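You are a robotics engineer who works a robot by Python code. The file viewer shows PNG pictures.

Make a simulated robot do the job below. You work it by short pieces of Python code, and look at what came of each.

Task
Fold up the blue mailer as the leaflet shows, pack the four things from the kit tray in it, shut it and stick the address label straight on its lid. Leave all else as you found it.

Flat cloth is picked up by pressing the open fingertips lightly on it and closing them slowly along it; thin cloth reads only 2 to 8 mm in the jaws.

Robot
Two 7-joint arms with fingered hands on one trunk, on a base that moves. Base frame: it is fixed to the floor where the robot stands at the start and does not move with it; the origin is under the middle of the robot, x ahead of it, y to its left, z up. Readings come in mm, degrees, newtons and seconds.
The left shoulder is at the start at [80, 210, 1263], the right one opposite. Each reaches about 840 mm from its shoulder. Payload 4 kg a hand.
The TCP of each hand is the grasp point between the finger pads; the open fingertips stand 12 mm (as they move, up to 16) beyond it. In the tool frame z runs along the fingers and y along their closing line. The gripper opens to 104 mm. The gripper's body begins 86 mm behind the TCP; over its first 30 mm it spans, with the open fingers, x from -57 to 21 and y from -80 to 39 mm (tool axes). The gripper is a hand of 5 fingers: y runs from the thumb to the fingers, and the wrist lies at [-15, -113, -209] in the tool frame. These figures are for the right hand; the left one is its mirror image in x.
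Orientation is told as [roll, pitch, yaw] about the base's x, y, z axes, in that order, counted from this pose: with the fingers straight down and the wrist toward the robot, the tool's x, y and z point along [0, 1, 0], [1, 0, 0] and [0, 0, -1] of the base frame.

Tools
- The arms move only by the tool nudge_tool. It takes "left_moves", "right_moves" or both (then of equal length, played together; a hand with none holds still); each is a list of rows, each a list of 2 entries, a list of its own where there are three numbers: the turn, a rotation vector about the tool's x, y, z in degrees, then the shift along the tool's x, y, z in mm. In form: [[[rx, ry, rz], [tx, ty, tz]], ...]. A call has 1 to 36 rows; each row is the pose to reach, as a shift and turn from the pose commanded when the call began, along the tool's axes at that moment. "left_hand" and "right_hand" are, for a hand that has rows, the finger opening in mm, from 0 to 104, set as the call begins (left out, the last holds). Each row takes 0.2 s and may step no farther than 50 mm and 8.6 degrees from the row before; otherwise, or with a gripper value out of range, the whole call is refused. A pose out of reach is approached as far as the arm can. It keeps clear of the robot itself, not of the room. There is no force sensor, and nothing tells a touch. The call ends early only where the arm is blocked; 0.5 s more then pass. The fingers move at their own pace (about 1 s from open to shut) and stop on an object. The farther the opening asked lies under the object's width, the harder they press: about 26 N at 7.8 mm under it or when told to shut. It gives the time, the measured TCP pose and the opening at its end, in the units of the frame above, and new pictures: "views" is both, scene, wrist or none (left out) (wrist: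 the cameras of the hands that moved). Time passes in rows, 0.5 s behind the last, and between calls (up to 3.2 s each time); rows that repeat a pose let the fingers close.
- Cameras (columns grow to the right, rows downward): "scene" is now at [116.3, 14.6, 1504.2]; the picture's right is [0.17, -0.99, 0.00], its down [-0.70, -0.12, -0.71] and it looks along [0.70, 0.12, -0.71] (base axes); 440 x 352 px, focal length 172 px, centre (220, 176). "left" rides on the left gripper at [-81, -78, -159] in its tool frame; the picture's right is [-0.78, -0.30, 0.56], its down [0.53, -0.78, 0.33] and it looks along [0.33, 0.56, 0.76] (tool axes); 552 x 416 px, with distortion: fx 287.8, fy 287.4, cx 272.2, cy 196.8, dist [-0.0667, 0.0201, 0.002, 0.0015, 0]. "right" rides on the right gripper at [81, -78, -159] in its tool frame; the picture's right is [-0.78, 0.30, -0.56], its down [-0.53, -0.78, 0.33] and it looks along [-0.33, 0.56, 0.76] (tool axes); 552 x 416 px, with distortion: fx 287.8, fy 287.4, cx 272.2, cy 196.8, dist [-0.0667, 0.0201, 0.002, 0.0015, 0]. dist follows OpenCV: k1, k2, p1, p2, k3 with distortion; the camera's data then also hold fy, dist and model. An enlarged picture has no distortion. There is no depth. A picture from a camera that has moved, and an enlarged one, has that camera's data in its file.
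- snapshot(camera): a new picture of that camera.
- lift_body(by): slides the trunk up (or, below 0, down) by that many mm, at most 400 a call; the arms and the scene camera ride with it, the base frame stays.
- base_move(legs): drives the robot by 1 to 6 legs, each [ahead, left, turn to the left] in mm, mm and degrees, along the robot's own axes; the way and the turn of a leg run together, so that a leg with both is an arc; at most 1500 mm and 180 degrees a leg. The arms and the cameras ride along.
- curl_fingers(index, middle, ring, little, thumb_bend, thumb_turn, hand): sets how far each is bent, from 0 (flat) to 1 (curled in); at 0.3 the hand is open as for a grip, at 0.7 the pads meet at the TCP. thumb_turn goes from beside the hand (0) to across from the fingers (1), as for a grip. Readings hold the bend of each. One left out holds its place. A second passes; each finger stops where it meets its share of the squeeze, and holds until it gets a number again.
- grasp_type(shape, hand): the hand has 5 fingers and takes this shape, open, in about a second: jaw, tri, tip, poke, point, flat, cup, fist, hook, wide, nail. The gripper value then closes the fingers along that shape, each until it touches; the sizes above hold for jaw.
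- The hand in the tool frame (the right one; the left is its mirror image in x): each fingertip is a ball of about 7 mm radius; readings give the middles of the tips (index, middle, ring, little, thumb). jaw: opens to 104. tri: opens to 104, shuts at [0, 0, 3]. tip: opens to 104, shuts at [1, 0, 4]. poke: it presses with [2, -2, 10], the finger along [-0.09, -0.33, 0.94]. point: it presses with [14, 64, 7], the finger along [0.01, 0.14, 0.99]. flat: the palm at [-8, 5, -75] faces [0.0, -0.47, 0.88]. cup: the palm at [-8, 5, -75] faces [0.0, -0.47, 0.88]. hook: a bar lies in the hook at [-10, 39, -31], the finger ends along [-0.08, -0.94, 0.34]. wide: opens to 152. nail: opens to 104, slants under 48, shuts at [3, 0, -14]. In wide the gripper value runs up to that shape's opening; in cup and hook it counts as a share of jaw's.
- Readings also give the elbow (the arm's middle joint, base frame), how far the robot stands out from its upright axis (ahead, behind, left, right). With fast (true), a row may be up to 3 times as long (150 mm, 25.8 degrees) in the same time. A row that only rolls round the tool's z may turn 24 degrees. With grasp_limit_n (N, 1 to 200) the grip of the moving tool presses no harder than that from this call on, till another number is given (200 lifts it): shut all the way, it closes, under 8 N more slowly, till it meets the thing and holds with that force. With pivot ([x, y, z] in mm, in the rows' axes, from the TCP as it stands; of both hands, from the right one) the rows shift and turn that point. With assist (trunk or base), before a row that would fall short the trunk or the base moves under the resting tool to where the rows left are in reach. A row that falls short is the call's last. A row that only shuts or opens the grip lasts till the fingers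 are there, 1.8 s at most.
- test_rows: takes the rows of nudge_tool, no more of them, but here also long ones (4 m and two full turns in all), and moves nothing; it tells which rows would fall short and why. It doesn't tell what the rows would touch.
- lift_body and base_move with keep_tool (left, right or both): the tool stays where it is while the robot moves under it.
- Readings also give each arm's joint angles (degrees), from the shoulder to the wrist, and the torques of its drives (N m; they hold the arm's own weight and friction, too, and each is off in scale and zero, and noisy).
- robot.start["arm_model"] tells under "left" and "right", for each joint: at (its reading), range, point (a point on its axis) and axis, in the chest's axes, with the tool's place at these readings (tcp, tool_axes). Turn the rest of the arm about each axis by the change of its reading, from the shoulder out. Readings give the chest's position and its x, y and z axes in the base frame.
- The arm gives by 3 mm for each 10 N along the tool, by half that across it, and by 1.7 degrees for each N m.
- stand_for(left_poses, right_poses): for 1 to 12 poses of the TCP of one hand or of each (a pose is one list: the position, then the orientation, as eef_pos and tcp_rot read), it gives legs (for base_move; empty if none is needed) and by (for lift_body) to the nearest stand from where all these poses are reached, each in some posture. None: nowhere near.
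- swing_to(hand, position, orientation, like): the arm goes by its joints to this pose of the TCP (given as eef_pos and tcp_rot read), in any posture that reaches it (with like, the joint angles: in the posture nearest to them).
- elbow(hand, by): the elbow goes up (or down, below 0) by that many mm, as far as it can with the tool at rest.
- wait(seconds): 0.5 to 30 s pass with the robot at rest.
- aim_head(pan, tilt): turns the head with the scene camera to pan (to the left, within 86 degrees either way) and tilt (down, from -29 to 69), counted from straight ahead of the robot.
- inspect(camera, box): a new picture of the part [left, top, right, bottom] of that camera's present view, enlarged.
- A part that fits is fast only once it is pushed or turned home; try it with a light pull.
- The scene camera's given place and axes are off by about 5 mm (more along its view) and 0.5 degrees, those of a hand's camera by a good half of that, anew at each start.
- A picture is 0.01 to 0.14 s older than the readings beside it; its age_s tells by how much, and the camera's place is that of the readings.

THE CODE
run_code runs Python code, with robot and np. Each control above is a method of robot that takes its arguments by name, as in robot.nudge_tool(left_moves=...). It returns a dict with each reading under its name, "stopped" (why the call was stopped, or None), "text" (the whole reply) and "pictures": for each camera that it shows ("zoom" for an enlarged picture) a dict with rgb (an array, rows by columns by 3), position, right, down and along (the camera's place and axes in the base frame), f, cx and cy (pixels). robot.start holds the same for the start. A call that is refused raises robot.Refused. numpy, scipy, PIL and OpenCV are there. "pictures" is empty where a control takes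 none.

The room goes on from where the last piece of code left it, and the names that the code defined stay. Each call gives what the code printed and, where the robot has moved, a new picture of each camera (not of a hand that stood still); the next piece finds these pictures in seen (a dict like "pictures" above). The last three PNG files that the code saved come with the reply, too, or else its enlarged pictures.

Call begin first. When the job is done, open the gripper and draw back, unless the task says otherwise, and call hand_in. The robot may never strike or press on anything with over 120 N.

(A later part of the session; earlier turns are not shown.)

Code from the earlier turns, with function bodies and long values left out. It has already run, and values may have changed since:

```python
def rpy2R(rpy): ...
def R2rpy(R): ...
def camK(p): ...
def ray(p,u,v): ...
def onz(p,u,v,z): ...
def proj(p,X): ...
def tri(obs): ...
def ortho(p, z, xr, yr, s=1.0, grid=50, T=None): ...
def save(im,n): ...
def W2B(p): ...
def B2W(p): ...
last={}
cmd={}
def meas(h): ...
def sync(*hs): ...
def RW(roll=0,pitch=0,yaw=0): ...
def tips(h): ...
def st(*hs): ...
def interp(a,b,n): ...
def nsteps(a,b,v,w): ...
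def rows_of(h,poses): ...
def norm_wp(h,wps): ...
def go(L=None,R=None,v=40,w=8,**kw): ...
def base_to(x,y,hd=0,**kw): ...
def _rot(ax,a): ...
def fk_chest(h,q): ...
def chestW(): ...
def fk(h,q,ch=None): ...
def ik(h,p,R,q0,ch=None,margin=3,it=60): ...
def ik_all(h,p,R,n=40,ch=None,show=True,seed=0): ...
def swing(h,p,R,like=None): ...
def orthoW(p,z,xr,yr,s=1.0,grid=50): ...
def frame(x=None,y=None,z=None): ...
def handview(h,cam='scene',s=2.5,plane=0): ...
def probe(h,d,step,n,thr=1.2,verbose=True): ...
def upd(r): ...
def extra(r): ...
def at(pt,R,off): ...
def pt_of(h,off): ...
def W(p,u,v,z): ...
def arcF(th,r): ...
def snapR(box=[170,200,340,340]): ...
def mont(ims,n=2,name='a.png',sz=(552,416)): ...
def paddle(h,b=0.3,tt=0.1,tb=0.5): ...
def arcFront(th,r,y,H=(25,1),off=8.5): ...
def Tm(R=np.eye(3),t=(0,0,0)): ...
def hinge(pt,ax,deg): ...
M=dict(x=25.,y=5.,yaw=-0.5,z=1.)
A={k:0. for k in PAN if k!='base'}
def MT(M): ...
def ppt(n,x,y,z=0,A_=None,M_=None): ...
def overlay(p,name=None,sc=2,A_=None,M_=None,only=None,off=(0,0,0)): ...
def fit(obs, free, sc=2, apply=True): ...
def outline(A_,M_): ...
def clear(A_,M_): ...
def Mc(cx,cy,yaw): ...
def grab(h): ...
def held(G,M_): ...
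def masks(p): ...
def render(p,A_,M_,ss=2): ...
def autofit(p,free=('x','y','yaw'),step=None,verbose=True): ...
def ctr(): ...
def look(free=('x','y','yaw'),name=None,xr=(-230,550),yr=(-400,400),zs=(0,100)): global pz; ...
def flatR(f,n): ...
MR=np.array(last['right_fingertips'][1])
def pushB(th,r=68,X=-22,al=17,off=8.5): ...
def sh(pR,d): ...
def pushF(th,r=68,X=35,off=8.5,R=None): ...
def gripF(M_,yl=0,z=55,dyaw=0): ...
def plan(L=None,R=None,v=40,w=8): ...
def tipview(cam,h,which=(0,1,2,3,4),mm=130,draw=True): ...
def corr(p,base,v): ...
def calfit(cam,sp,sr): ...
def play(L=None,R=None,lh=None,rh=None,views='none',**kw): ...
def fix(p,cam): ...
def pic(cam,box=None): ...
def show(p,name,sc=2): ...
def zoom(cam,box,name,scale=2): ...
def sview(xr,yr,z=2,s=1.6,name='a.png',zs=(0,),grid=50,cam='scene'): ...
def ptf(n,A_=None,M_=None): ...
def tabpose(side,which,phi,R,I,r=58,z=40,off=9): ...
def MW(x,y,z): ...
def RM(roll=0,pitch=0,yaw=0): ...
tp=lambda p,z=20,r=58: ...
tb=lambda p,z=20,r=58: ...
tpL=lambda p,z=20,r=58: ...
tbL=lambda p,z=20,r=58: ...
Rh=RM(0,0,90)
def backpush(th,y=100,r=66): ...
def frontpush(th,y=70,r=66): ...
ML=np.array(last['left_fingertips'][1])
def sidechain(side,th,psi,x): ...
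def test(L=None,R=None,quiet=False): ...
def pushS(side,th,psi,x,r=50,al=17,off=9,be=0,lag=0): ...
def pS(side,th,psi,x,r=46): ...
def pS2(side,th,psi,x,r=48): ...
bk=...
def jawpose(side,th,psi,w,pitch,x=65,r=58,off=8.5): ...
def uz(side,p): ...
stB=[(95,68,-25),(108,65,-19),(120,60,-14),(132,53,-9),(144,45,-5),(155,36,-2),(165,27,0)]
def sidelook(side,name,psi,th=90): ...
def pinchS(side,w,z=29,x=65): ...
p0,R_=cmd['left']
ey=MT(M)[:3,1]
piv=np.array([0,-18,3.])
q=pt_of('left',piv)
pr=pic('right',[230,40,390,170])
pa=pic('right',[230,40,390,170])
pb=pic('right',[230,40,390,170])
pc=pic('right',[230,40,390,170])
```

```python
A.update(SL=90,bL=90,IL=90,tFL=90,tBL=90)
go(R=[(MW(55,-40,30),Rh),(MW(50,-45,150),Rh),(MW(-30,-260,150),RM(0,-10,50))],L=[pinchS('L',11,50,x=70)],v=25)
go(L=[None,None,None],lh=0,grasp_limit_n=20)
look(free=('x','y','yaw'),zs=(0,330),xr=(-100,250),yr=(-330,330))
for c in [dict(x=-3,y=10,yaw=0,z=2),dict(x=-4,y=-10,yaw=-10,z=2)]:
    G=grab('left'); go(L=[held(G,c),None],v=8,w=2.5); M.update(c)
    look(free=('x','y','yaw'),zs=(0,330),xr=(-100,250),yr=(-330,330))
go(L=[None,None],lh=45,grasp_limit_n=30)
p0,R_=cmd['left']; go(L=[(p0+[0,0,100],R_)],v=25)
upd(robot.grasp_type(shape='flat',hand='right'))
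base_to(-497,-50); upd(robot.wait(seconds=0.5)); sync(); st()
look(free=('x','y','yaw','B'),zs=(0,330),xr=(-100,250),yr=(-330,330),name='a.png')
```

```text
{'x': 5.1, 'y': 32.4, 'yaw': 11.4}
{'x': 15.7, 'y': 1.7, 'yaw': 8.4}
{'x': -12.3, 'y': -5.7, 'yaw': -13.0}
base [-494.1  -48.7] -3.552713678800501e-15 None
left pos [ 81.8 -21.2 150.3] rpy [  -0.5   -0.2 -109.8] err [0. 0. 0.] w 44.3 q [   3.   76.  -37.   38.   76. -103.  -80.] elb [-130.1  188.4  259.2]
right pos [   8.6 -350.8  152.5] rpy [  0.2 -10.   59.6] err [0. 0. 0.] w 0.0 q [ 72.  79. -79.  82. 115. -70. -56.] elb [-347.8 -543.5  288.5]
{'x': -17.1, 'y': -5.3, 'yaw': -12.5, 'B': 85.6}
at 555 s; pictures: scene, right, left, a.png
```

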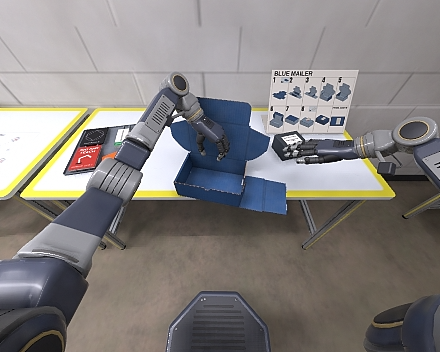

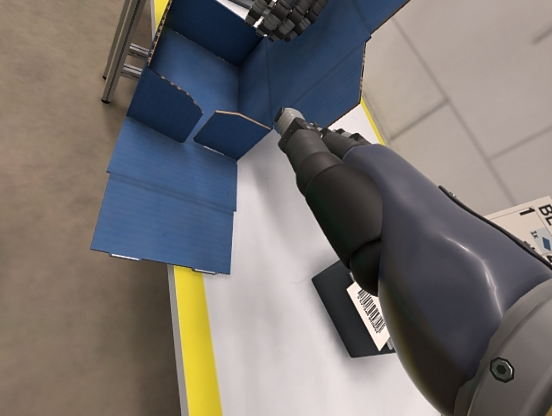

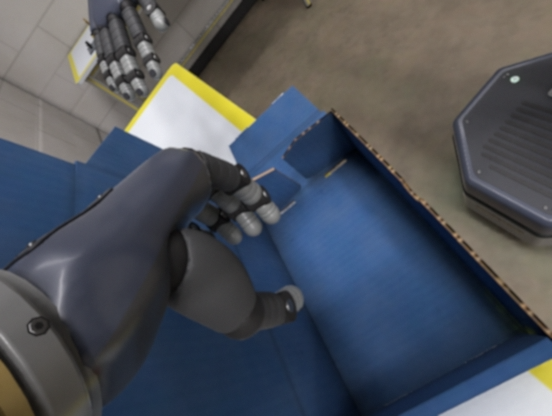

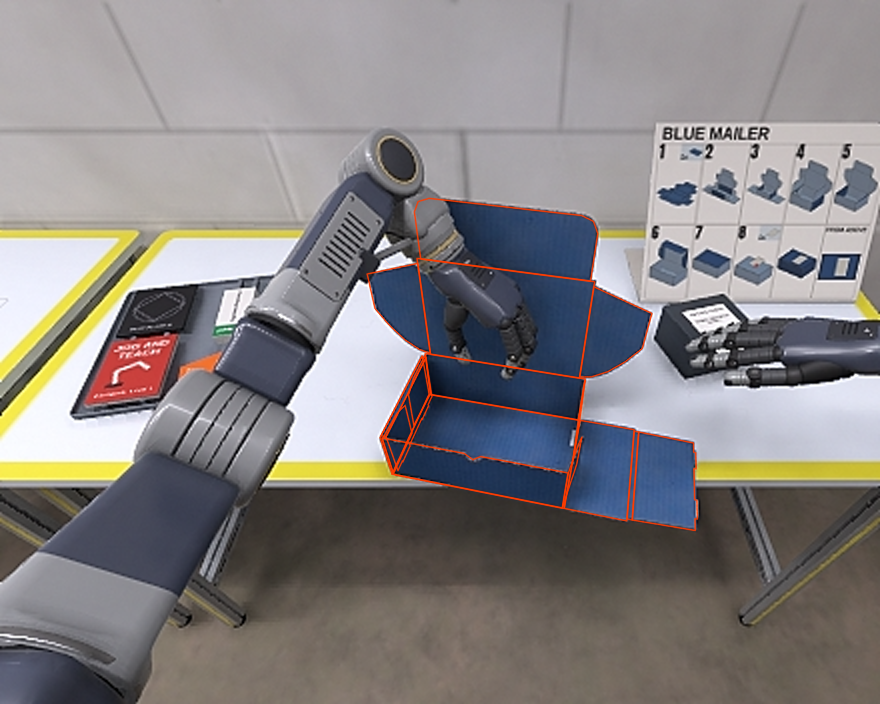

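```python
Lh=RM(0,0,-90); ey=MT(M)[:3,1]; ex=MT(M)[:3,0]
go(L=[(MW(60,38,140),Lh),(MW(60,38,24),Lh),None],lh=55,v=25)
go(L=[(MW(60,38,6),Lh),None],v=3); st('left')
go(R=[at(MW(-40,-330,150),RM(0,-20,30),MR)],v=30)
upd(robot.elbow(hand='right',by=-350)); upd(robot.wait(seconds=0.5)); sync('right'); st('right')
MR=np.array(last['right_fingertips'][1])
look(free=('x','y','yaw','B'),zs=(0,330),xr=(-100,250),yr=(-330,330),name='a.png')
seqR=[(0,0,42),(5,6,42),(12,12,42),(22,18,46),(35,22,52),(50,25,58),(65,28,60),(80,30,60),(91,34,60)]
apR=[sh(pS('R',80,20,42),[-130,-230,-60]),sh(pS('R',45,10,42),[-110,-160,-110]),sh(pS('R',10,0,42),[-80,-80,-70]),sh(pS('R',0,0,42),[-50,-20,-40]),sh(pS('R',0,0,42),[0,0,-20])]
fwR=[pS2('R',90,p,66) for p in (45,57,70,82,95)]
for p_,R_ in apR: print(p_+R_@MR)
test(R=apR+[pS('R',*s) for s in seqR]+fwR)
```

```text
left pos [49.2 17.  14.4] rpy [   0.3    0.  -102.7] err [-0.6 -1.9  8.4] w 55.2 q [ 13.  55. -40.  52.  69. -93. -81.] elb [-187.6  228.2  165.2]
  >> ['right hand out of reach, approached as far as the arm can: row 1']
right pos [-217.6 -336.4   93.1] rpy [ -0.3 -20.1  17.7] err [0. 0. 0.] w 0.0 q [  90.  -13.  -11.  138.   63. -114.  -63.] elb [-419.7 -174.1   62.9]
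{'x': -17.5, 'y': -5.7, 'yaw': -12.6, 'B': 85.5}
[-137.3 -379.8   78. ]
[-135.2 -389.7  -11.1]
[-113.6 -347.4  -53.2]
[ -83.7 -287.9  -47. ]
[ -33.7 -267.9  -27. ]
every row is in reach
at 564 s; pictures: scene, right, left, a.png
```

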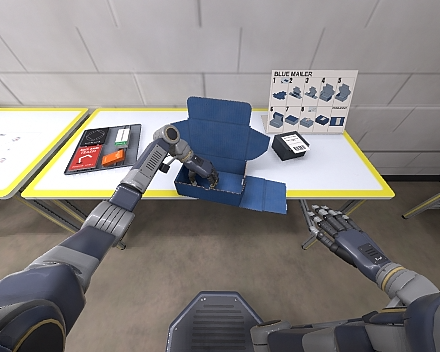

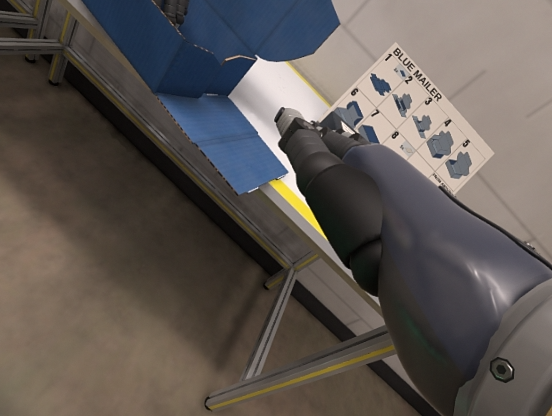

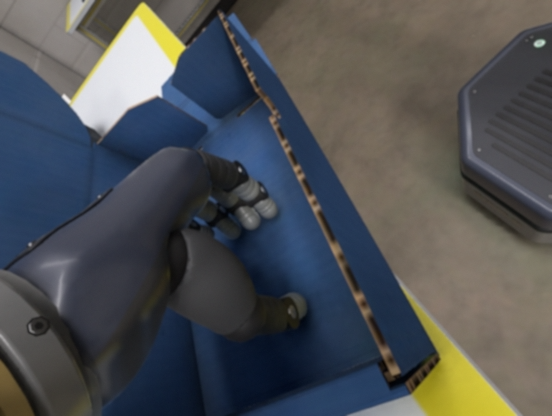

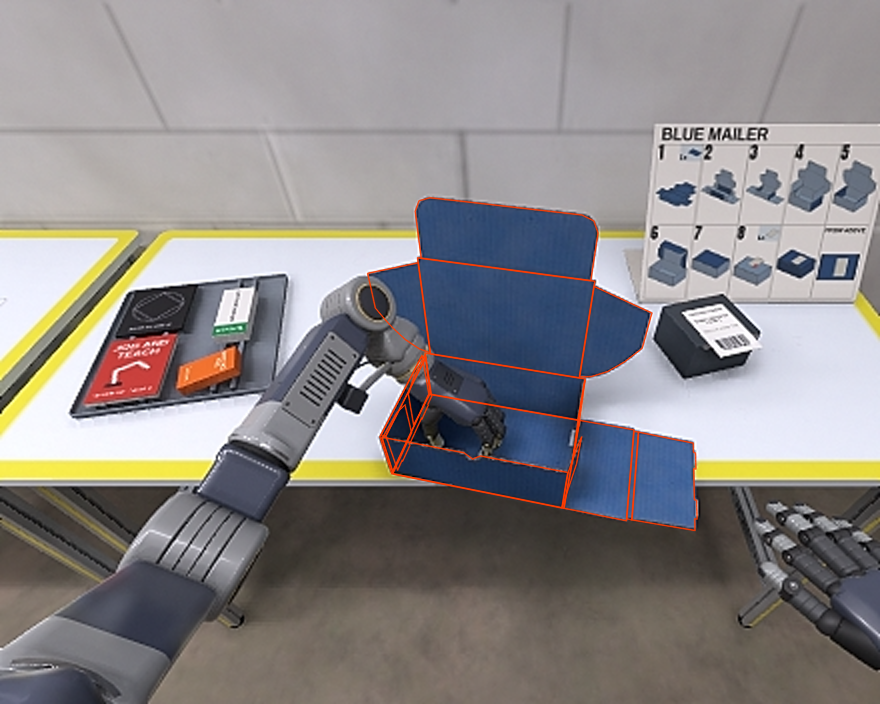

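```python
go(R=apR[:4],v=30); go(R=apR[4:]+[None],v=15); st('right'); print(tips('right'))
go(R=[pS('R',*s) for s in seqR[:6]]+[None],v=20)
A.update(SR=50,bR=11,IR=11)
p1=sview((-80,170),(-320,-50),z=None,zs=(0,180),name=None); overlay(p1,'b.png');
```

```text
right pos [-118.5 -265.2   41.9] rpy [163.8  26.8  -5. ] err [-0.3 -0.5  1.4] w 0.0 q [ 84. -30. -20.  75. 110. -90.  26.] elb [-439.8  -93.2  100.1]
[[ -43.4 -289.4  -14.8]
 [ -33.9 -268.9  -25.5]
 [ -43.2 -246.5  -29.7]
 [ -70.9 -227.   -36. ]
 [ -88.2 -319.   -12.7]]
at 574 s; pictures: scene, right, left, b.png
```

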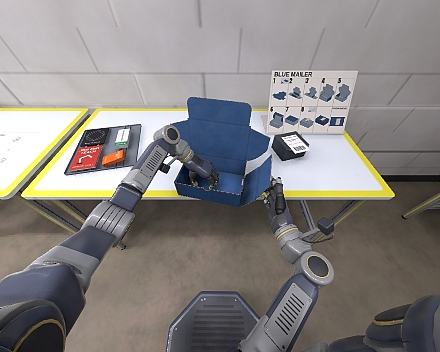

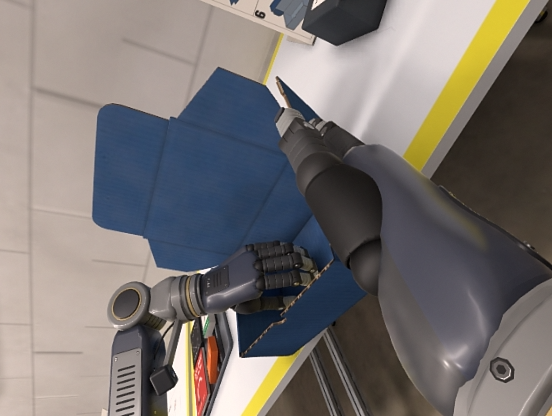

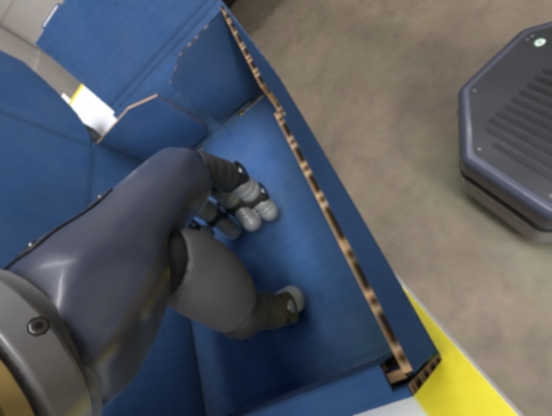

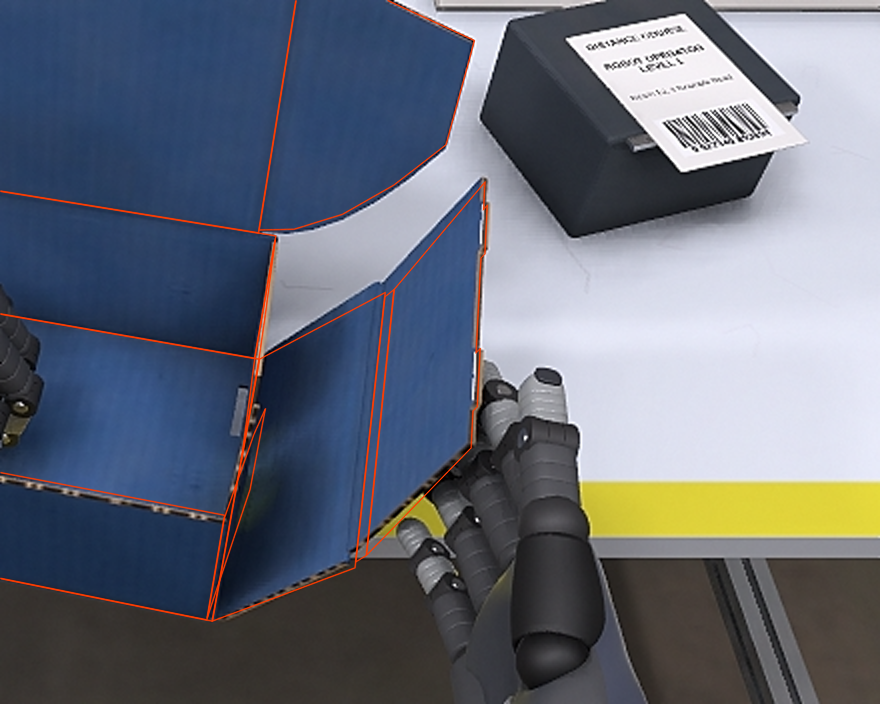

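```python
go(R=[pS('R',*s) for s in seqR[6:]]+fwR+[None],v=20)
A.update(tFR=90,tBR=90); sidelook('R','b.png',93)
bk=[pS2('R',90,82,66),pS2('R',85,72,66),pS2('R',75,66,66),pS2('R',65,58,66),pS2('R',55,48,66),pS2('R',48,38,66)]
bk.append(sh(bk[-1],[-60,-50,30])); bk.append(at(MW(-40,-300,130),RM(-20,-25,20),MR))
if test(R=bk):
    go(R=bk+[None],v=20)
    A.update(SR=62,bR=26,IR=26)
    upd(robot.grasp_type(shape='jaw',hand='right'))
    p2=sview((-80,170),(-320,-50),z=None,zs=(0,180),name=None); overlay(p2,'a.png')
```

```text
>> ["right hand out of reach, approached as far as the arm can: row 4 (row 4: the arm would meet the robot's body; short by 10.0 mm and 4.0 degrees)"]
STOPPED: None
left pos [49.7 17.6 14.2] rpy [   0.3    0.1 -102.7] err [-0.  -1.2  8.2] w 51.0 q [ 13.  55. -40.  52.  69. -93. -81.] elb [-191.3  222.8  163.8]
right pos [-62.3 -96.1 160.3] rpy [ 79.3  11.8 -38.9] err [0. 0. 0.] w 96.0 q [ 76. -66. -53. 132.  30. -54.   4.] elb [-497.8    8.7  236.2]
Traceback (most recent call last):
  File "code100", line 1, in <module>
    go(R=[pS('R',*s) for s in seqR[6:]]+fwR+[None],v=20)
    ~~^^^^^^^^^^^^^^^^^^^^^^^^^^^^^^^^^^^^^^^^^^^^^^^^^^
  File "code6", line 62, in go
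    Lo,Ro=plan(L,R,v,w); return play(Lo,Ro,**kw)
                                ~~~~^^^^^^^^^^^^
  File "code60", line 14, in play
    print('STOPPED:',r['stopped']); sync(*([ 'left'] if L else [])+(['right'] if R else [])); st(); raise RuntimeError('move cut short')
                                                                                                    ^^^^^^^^^^^^^^^^^^^^^^^^^^^^^^^^^^^^
RuntimeError: move cut short
at 575 s; pictures: scene, right
```

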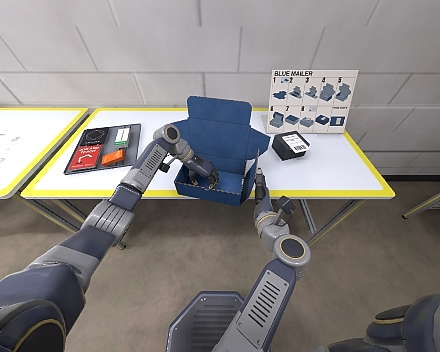

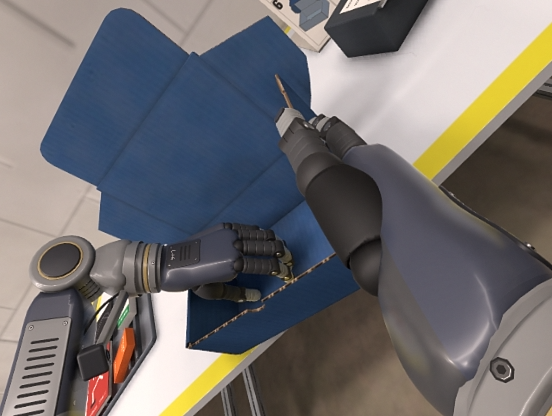

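```python
upd(robot.elbow(hand='right',by=-200)); upd(robot.wait(seconds=0.5)); sync('right'); st('right')
rest=[pS('R',*s) for s in seqR[7:]]+fwR
test(R=rest)
```

```text
>> ['right hand out of reach, approached as far as the arm can: row 1']
right pos [-62.2 -96.  160.3] rpy [ 79.4  11.7 -38.8] err [0. 0. 0.] w 0.2 q [ 76. -66. -53. 132.  30. -54.   4.] elb [-497.8    8.   234.8]
right hand would fall short: row 1, 2, 3, 4, 5, 6, 7 (row 1: the arm would meet the robot's body; short by 39.0 mm and 16.0 degrees; another posture of the arm reaches the last pose; with assist the robot looks for a place from which the rows are in reach)
at 576 s; pictures: scene, right
```

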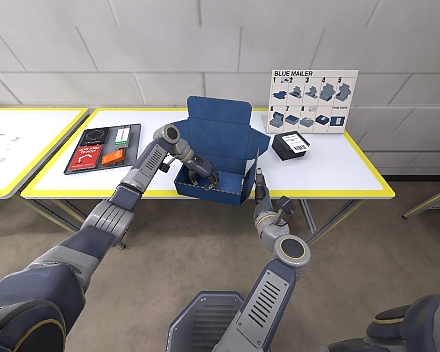

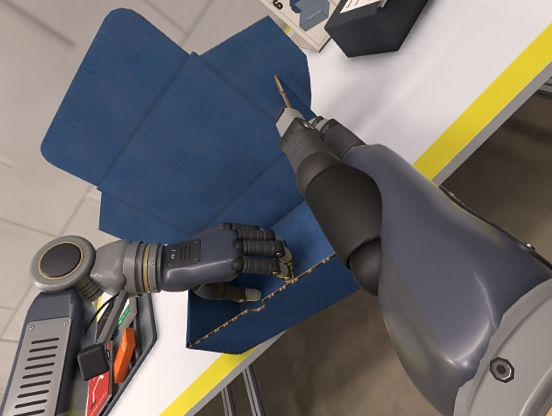

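```python
bk=[pS('R',*s) for s in [(65,28,60),(50,25,58),(35,18,52),(28,10,46)]]
bk+= [sh(bk[-1],[-60,-60,-10]),sh(bk[-1],[-60,-160,30])]
if test(R=bk):
    go(R=bk+[None],v=20); st('right')
    upd(robot.elbow(hand='right',by=-200)); upd(robot.wait(seconds=0.5)); sync('right'); st('right')
    A.update(SR=42,bR=4,IR=4)
    p2=sview((-80,170),(-320,-50),z=None,zs=(0,180),name=None); overlay(p2,'a.png')
    print(); ik_all('right',*pS('R',40,10,58),n=25); print(); ik_all('right',*pS('R',80,30,58),n=25)
```

```text
every row is in reach
right pos [-162.7 -377.6  166.7] rpy [129.8  27.  -20.2] err [ 0.7 -1.3  4.2] w 95.9 q [ 82. -14.  -4. 105. 100. -96.  48.] elb [-430.2 -169.5   64.4]
  >> ['right hand out of reach, approached as far as the arm can: row 1']
right pos [-162.7 -377.4  166.6] rpy [129.9  27.  -20.2] err [0. 0. 0.] w 95.9 q [ 82. -14.  -4. 105. 100. -96.  48.] elb [-430.2 -169.5   64.4]

[-45. -40.  25. 115.  23.  18. 123.] elb [-573. -400.  133.] wr [-298. -287.   93.] mg 26
[ 74. -42. -27. 115.  83. -71.  23.] elb [-485.  -57.  139.] wr [-298. -287.   93.] mg 24
[-67. -49.  30. 115.  64.  31.  91.] elb [-520. -475.  166.] wr [-298. -287.   93.] mg 17
[  79.  -43.  -28.  115.  -99.   74. -157.] elb [-471.  -47.  145.] wr [-298. -287.   93.] mg 15
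[  30.  -33.   -9.  115.  -78.   43. -158.] elb [-575. -172.  109.] wr [-298. -287.   93.] mg 14
[-28. -36.  19. 115. 161. -18. -20.] elb [-592. -344.  119.] wr [-298. -287.   93.] mg 3
[  -1.  -32.    7.  115.  -58.   28. -169.] elb [-597. -262.  108.] wr [-297. -287.   93.] mg 3
[104. -54. -31. 115.  68. -95.  17.] elb [-367.  -11.  190.] wr [-298. -287.   93.] mg 3

[  51.   35. -109.  127.  -24.  -76.  139.] elb [-323. -411.  109.] wr [-265. -141.  229.] mg 20
[ 59. -45. -70. 127. -14. -41.  49.] elb [-547.  -86.  142.] wr [-265. -141.  229.] mg 20
[-90.  -9.  48. 127. 152.  63. -68.] elb [-434. -320.   56.] wr [-265. -141.  229.] mg 12
[ -2.  -7. -34. 127. 152.  57. -80.] elb [-472. -273.   55.] wr [-265. -141.  229.] mg 12
[ 39. -19. -67. 127. 154.  51. -95.] elb [-510. -209.   69.] wr [-265. -141.  229.] mg 10
[-98.  87. 125. 127.  18. -43. -24.] elb [-479.   34.  346.] wr [-265. -141.  229.] mg 9
[ -97.   89.  126.  127. -161.   44.  152.] elb [-471.   36.  357.] wr [-265. -141.  229.] mg 3
[ 68. -63. -66. 127.  -0. -39.  18.] elb [-538.  -16.  221.] wr [-265. -141.  229.] mg 3
at 582 s; pictures: scene, right, a.png
```

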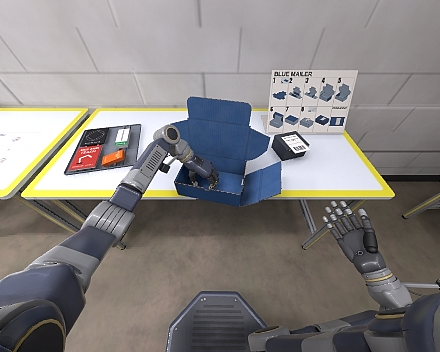

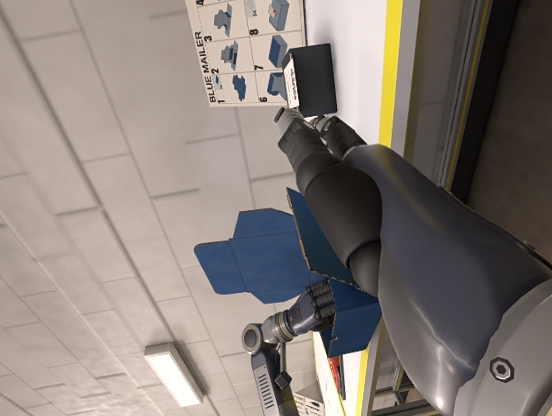

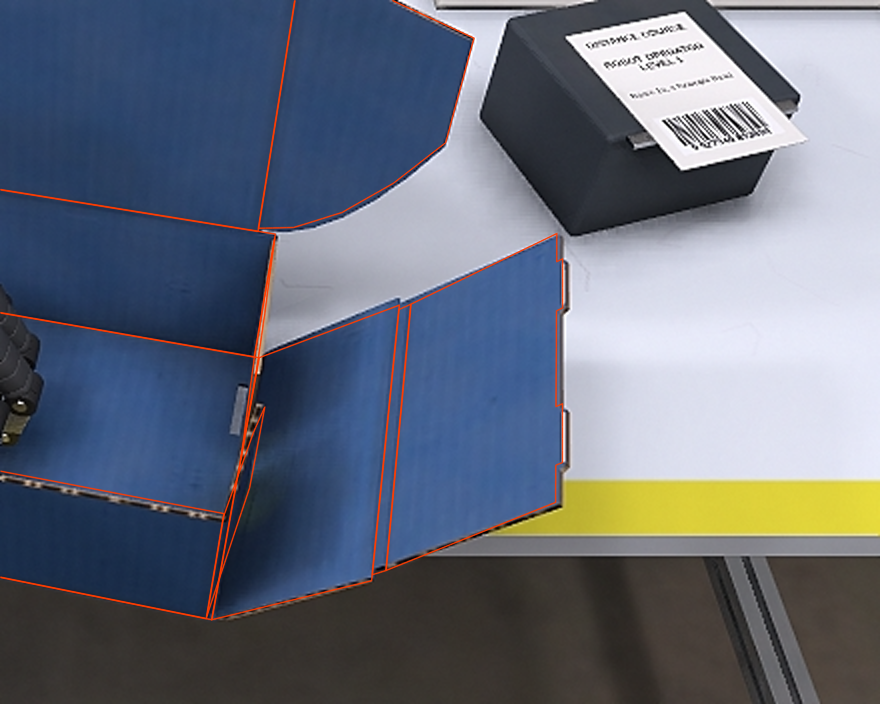

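```python
def pS3(side,th,psi,x=72,r=54,off=9):
    s=1 if side=='L' else -1
    h,er,en,ex=sidechain(side,th,psi,x); pt=float(np.interp(th+psi,[60,180],[-25,-5]))
    return at(h+r*er-off*en,RM(0,pt,-82*s),ML if side=='L' else MR)
seq3=[(36,4),(44,10),(52,17),(62,24),(72,28),(82,31),(90,36),(90,48),(90,60),(90,72),(90,84),(90,95)]
ap3=[at(MW(20,-400,150),RM(-20,-25,45),MR),sh(pS3('R',36,4),-60*ey+[0,0,0])]
if test(R=ap3+[pS3('R',*s) for s in seq3]):
    go(R=ap3+[pS3('R',*seq3[0])],v=30); st('right')
    go(R=[pS3('R',*s) for s in seq3[1:]]+[None],v=18); st()
    sidelook('R','b.png',93)
```

```text
every row is in reach
right pos [ -40.9 -337.8   19.2] rpy [  0.  -25.2  69.8] err [ 0.2 -0.8 -1. ] w 95.9 q [  55.   30.  -25.   74.   77. -104.  -85.] elb [-343.1 -378.1   81.6]
left pos [49.7 17.1 14.2] rpy [   0.3    0.2 -102.7] err [-0.  -1.8  8.2] w 51.2 q [ 13.  55. -40.  52.  69. -93. -81.] elb [-190.1  228.4  167.4]
right pos [  -8.6 -175.8   65.5] rpy [ 0.  -5.6 69.2] err [-1.   0.9  0.3] w 95.9 q [ 34.  36. -38.  92.  60. -93. -48.] elb [-287.7 -358.5   98. ]
at 592 s; pictures: scene, right, b.png
```

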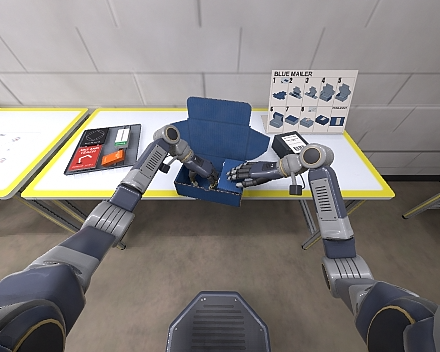

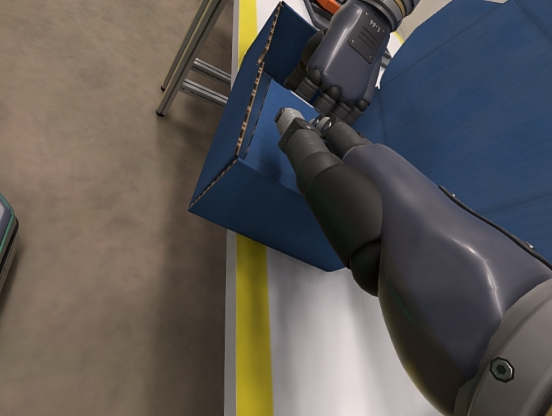

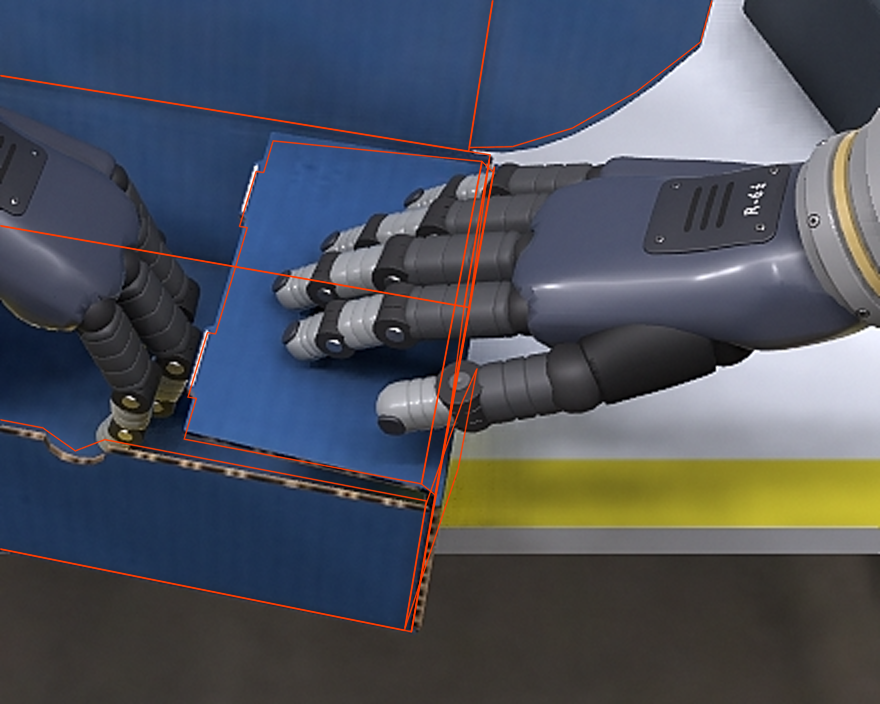

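```python
bk=[pS3('R',*s) for s in [(90,82),(85,72),(75,66),(65,58),(55,48),(50,40)]]; bk.append(sh(bk[-1],-50*ey+[0,0,10]))
go(R=bk,v=20)
upd(robot.grasp_type(shape='jaw',hand='right'))
A.update(SR=62,bR=26,IR=26)
stA=[jawpose('R',t,p,68,-30) for t,p in ((55,50),(62,58),(70,64),(78,71),(85,77),(89,82))]
pre=sh(stA[0],-ey*35+[0,0,10])
if test(R=[pre]+stA+[jawpose('R',90,p,w,pt) for p,w,pt in stB]):
    go(R=[pre,None],rh=68,v=25,grasp_limit_n=30)
    p2=sview((-80,170),(-320,-50),z=None,zs=(0,180),name=None); overlay(p2,'b.png')
    go(R=stA+[None],v=15)
    for p,w,pt in stB[:3]:
        go(R=[jawpose('R',90,p,w,pt)],rh=w,v=8,w=3)
    go(R=[None]); st(); print([uz('R',t) for t in tips('right')])
    p2=sidelook('R','a.png',120)
```

```text
every row is in reach
left pos [49.8 17.2 14.2] rpy [   0.3    0.2 -102.7] err [ 0.  -1.7  8.2] w 51.3 q [ 13.  55. -40.  53.  69. -93. -81.] elb [-188.9  224.4  163.4]
right pos [  22.9 -116.3   60.3] rpy [ -0.1 -14.5  77.6] err [-0.6  0.2 -1. ] w 60.1 q [ 26.  40. -37.  80.  69. -85. -58.] elb [-261.5 -348.   109.1]
[array([57.1, 61.3, 66.1]), array([74.6, 63.7, 67.6]), array([92.2, 57.2, 68.8]), array([106.3,  56. ,  81.4]), array([ 63.8, -10.5,  48.3])]
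at 604 s; pictures: scene, right, b.png, a.png
```

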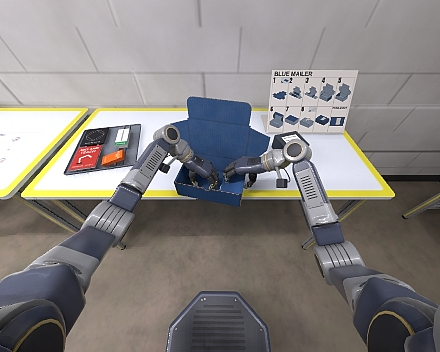

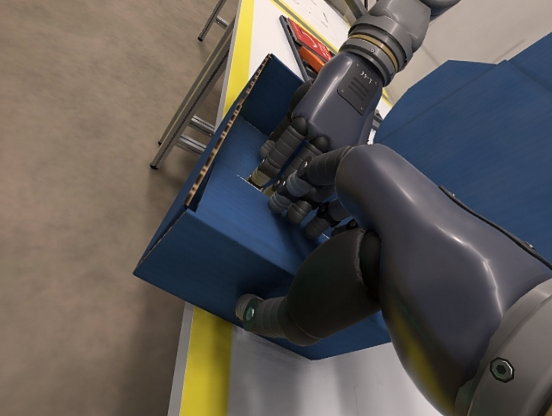

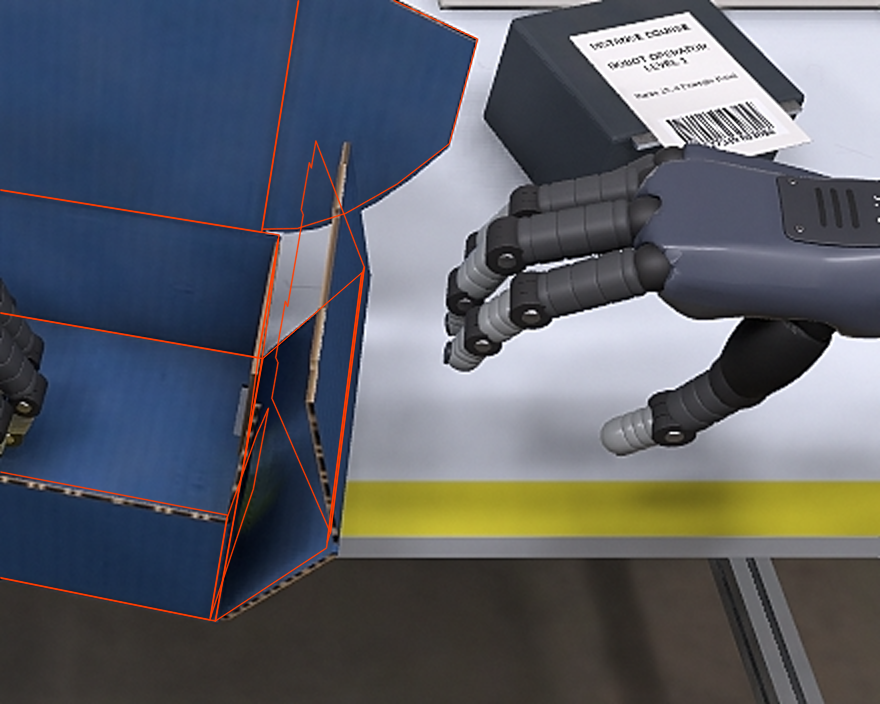

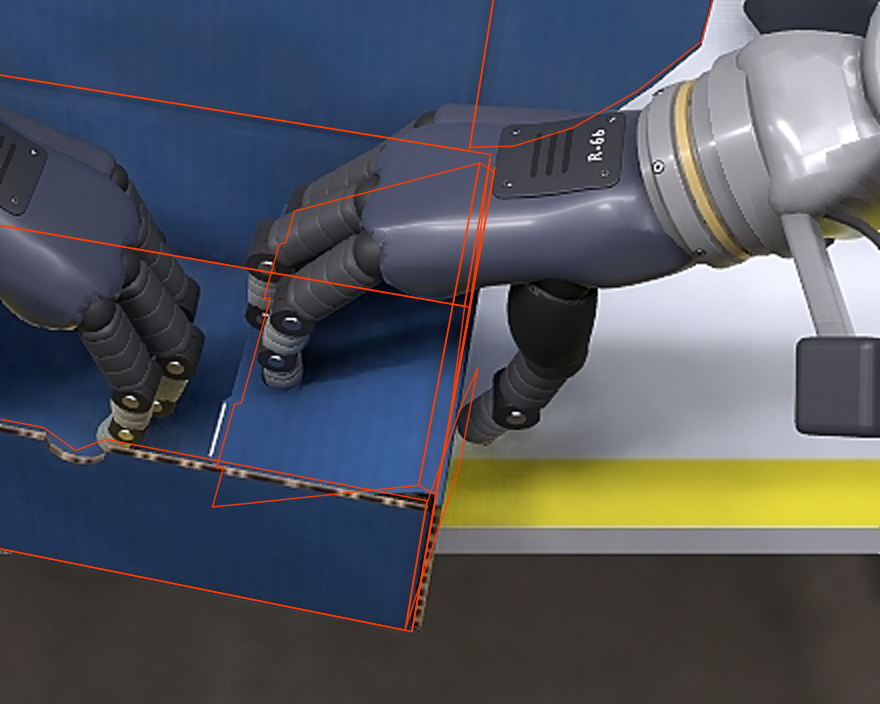

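```python
for p,w,pt in stB[3:]:
    go(R=[jawpose('R',90,p,w,pt)],rh=w,v=8,w=3)
go(R=[None]); st('right'); print([uz('R',t) for t in tips('right')])
pa=pic('left',[160,40,320,170])
z0=meas('right')[0][2]
go(R=[pinchS('R',22,z0+0.5),None],rh=4,v=5); print(last['right_grip_width']); st('right')
piv=np.array([0,-18,3.]); q=pt_of('right',piv)
for pt in (-3,-6):
    if last['right_grip_width']<14: break
    go(R=[at(q+[0,0,1]-2*ey,RM(0,pt,90),piv),None],w=2); print(pt,last['right_grip_width'])
st(); pb=pic('left',[160,40,320,170]); mont([pa['rgb'],pb['rgb']],2,'b.png')
```

```text
right pos [  19.7 -131.    36.3] rpy [-0.1 -0.3 77.6] err [-0.7 -0.6  0.7] w 27.5 q [ 24.  43. -42.  79.  60. -89. -52.] elb [-242.3 -349.5  120.5]
[array([57.1, 29.8, 33.6]), array([74.3, 30.8, 32.8]), array([90.9, 30.7, 36. ]), array([105. ,  30.2,  48.6]), array([63.2, -7.9, 34.6])]
22.5
right pos [  21.1 -131.7   35.1] rpy [ 0.1 -0.3 77.7] err [ 0.2 -0.1 -1.7] w 22.5 q [ 24.  43. -42.  79.  60. -89. -52.] elb [-243.1 -351.5  123.2]
-3 21.4
-6 19.8
left pos [50.5 17.1 14.4] rpy [   0.3    0.2 -102.7] err [ 0.7 -1.7  8.4] w 51.7 q [ 13.  55. -40.  53.  69. -93. -81.] elb [-188.9  224.4  163.4]
right pos [  20.8 -135.6   36.4] rpy [ 0.1 -5.9 77.6] err [ 0.4 -1.6 -3.3] w 19.8 q [ 26.  41. -39.  79.  63. -88. -56.] elb [-257.6 -347.7  114.1]
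at 612 s; pictures: scene, right, b.png
```

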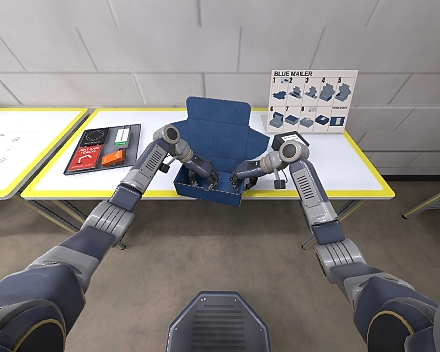

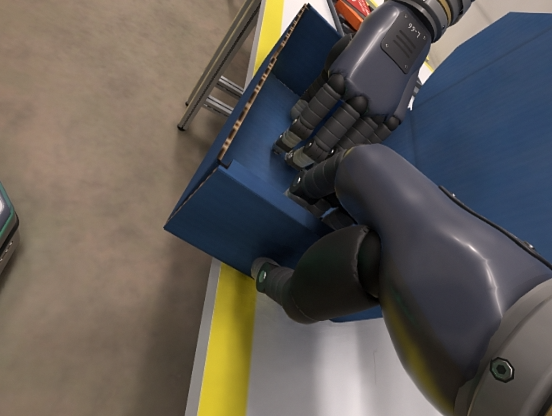

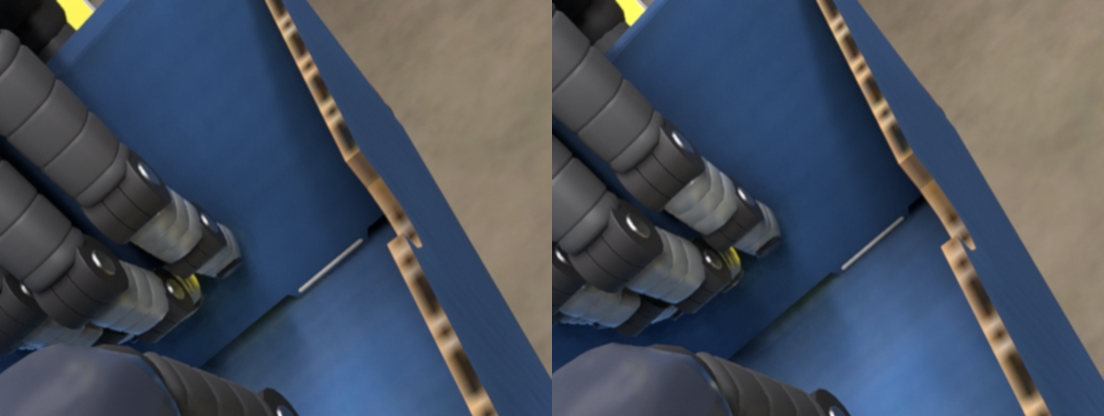

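```python
for pt,dz in ((-8,2),(-10,3),(-12,3)):
    go(R=[at(q+[0,0,dz]-3*ey,RM(0,pt,90),piv),None,None],w=2); print(pt,last['right_grip_width'],meas('right')[0]-cmd['right'][0])
    if last['right_grip_width']<14: break
pb=pic('left',[160,40,320,170]); show(pb,'b.png')
```

```text
-8 12.0 [-1.8 -1.7 -3.7]
at 614 s; pictures: scene, right, b.png
```

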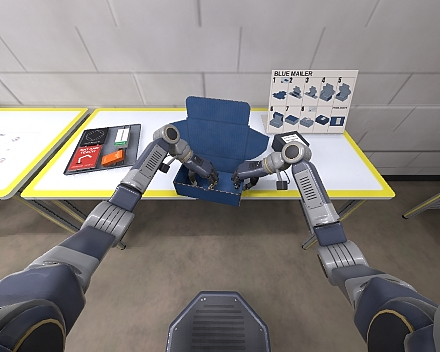

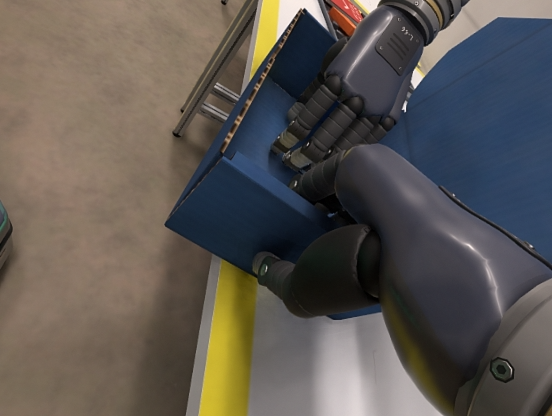

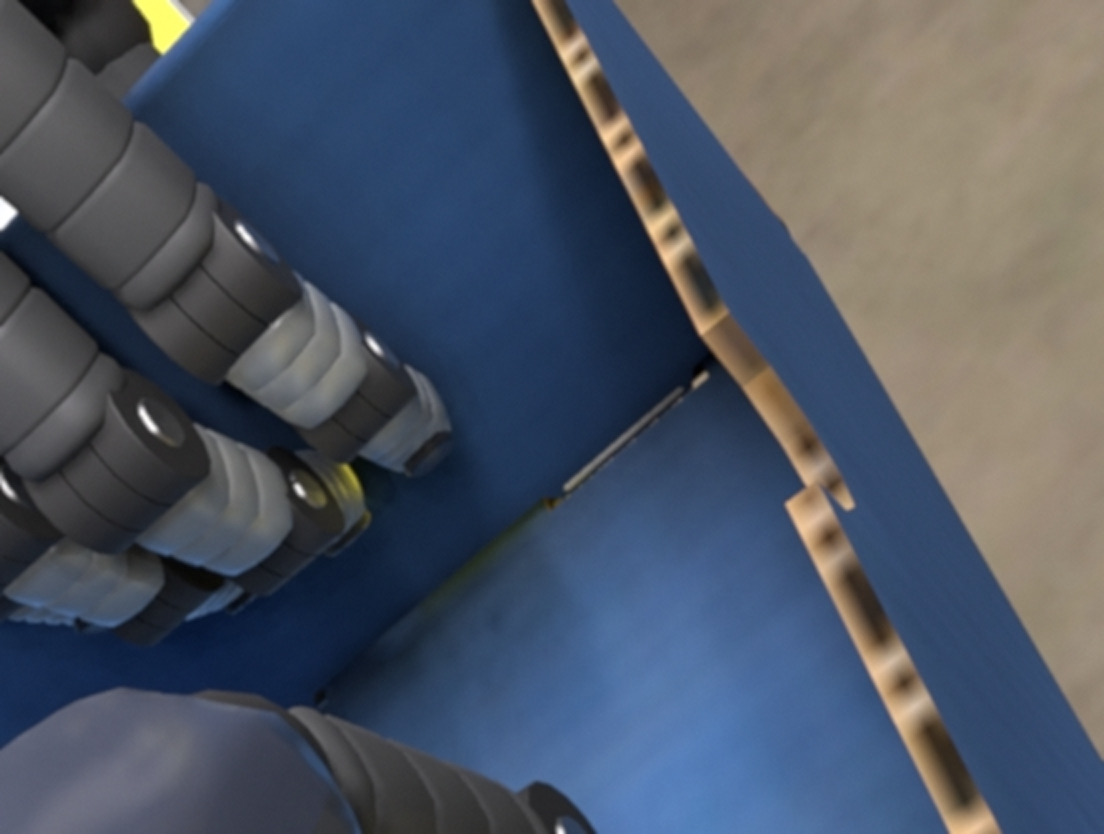

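```python
st()
go(R=[pinchS('R',11,34),None],v=2,w=2); st()
go(R=[(pinchS('R',11,32)[0],RM(0,2,90)),None],v=2,w=2); st()
go(R=[pinchS('R',11,34),None],rh=22,v=2); st()
go(R=[None,None,None],rh=45); st()
zoom('left',[160,40,320,170],'a.png')
pic('scene'); zoom('scene',[130,100,330,260],'b.png')
```

```text
left pos [50.1 18.1 14.8] rpy [   0.2    0.2 -102.7] err [ 0.4 -0.7  8.8] w 51.5 q [ 13.  55. -40.  53.  69. -93. -81.] elb [-188.9  224.4  163.4]
right pos [  18.4 -136.8   37.6] rpy [ 0.  -7.5 77.6] err [-1.8 -1.7 -3.7] w 12.0 q [ 28.  40. -40.  79.  65. -87. -57.] elb [-264.2 -354.8  110.1]
left pos [50.1 18.2 14.7] rpy [   0.4    0.2 -102.7] err [ 0.3 -0.6  8.7] w 51.5 q [ 13.  55. -40.  53.  69. -93. -81.] elb [-188.9  224.4  163.4]
right pos [  19.9 -136.3   35.8] rpy [ 0.  -0.3 77.5] err [0.2 0.7 1.8] w 10.7 q [ 25.  43. -42.  79.  60. -89. -52.] elb [-245.7 -354.   120.8]
left pos [50.  18.3 14.7] rpy [   0.4    0.2 -102.6] err [ 0.2 -0.6  8.7] w 51.5 q [ 13.  55. -40.  52.  69. -93. -81.] elb [-188.9  224.4  163.4]
right pos [  19.8 -136.1   35.7] rpy [-0.3  1.7 77.7] err [0.1 0.9 3.7] w 10.8 q [ 24.  44. -43.  79.  59. -90. -51.] elb [-242.  -352.4  124.8]
left pos [50.2 18.4 14.7] rpy [   0.3    0.3 -102.7] err [ 0.4 -0.4  8.7] w 51.8 q [ 13.  55. -40.  53.  69. -93. -81.] elb [-188.9  224.4  163.4]
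right pos [  20.1 -136.1   32.4] rpy [-0.1 -0.2 77.8] err [ 0.4  0.9 -1.6] w 18.8 q [ 25.  43. -42.  79.  60. -89. -52.] elb [-246.6 -352.4  119.7]
left pos [50.1 18.3 14.7] rpy [   0.3    0.3 -102.7] err [ 0.4 -0.5  8.7] w 51.8 q [ 13.  55. -40.  53.  69. -93. -81.] elb [-188.9  224.4  163.4]
right pos [  20.  -136.2   32.6] rpy [-0.1 -0.1 77.5] err [ 0.3  0.8 -1.4] w 42.5 q [ 25.  43. -42.  79.  60. -89. -52.] elb [-246.6 -352.4  119.7]
at 618 s; pictures: scene, right, a.png, b.png
```

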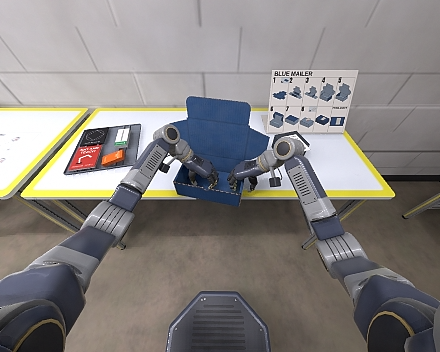

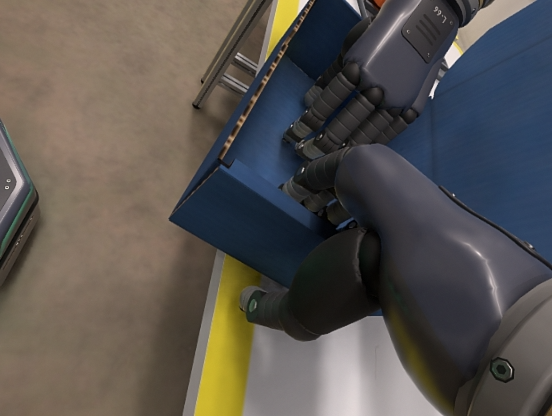

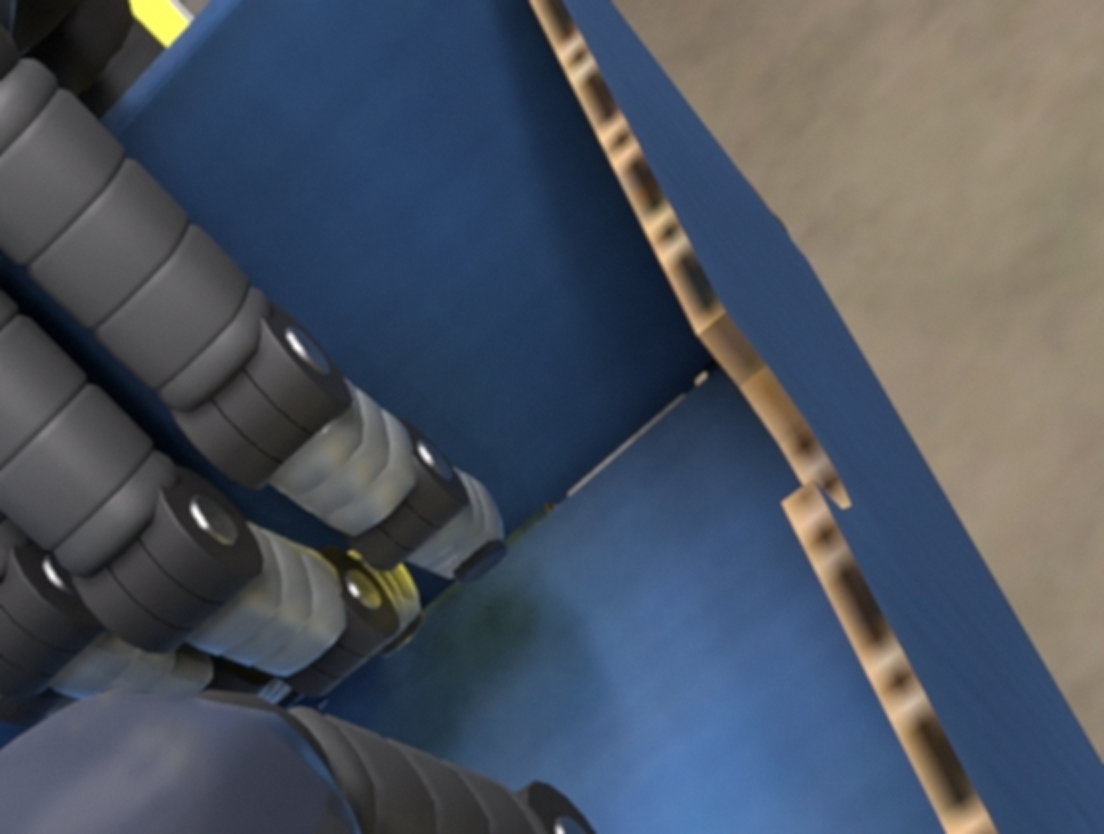

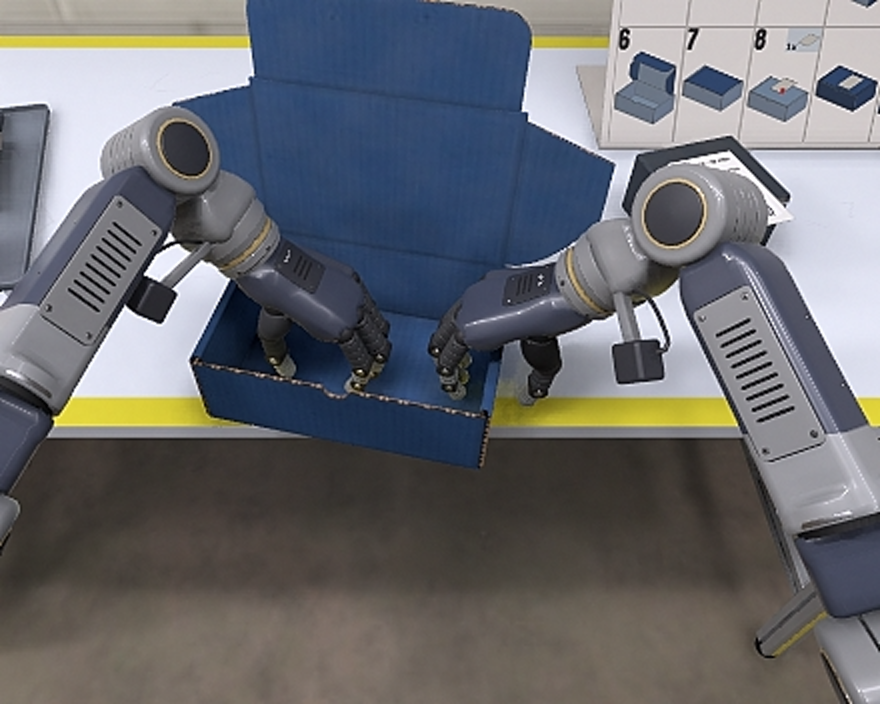

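```python
A.update(SR=90,bR=90,IR=90)
p0,R0=cmd['right']
go(R=[(p0+np.array([0,0,60]),R0),(p0+np.array([0,-20,130]),R0)],v=15)
st()
zoom('left',[140,20,340,190],'a.png')
zoom('right',[180,100,400,300],'b.png')
import inspect as _i
```

```text
left pos [50.1 18.3 14.7] rpy [   0.3    0.3 -102.7] err [ 0.4 -0.5  8.7] w 51.8 q [ 13.  55. -40.  53.  69. -93. -81.] elb [-190.5  227.   166. ]
right pos [  19.5 -156.2  161.7] rpy [-0.  -0.2 77.7] err [-0.2  0.7 -2.3] w 42.5 q [  24.   58.  -36.   82.   69. -102.  -42.] elb [-198.4 -371.2  177.1]
at 620 s; pictures: scene, right, a.png, b.png
```

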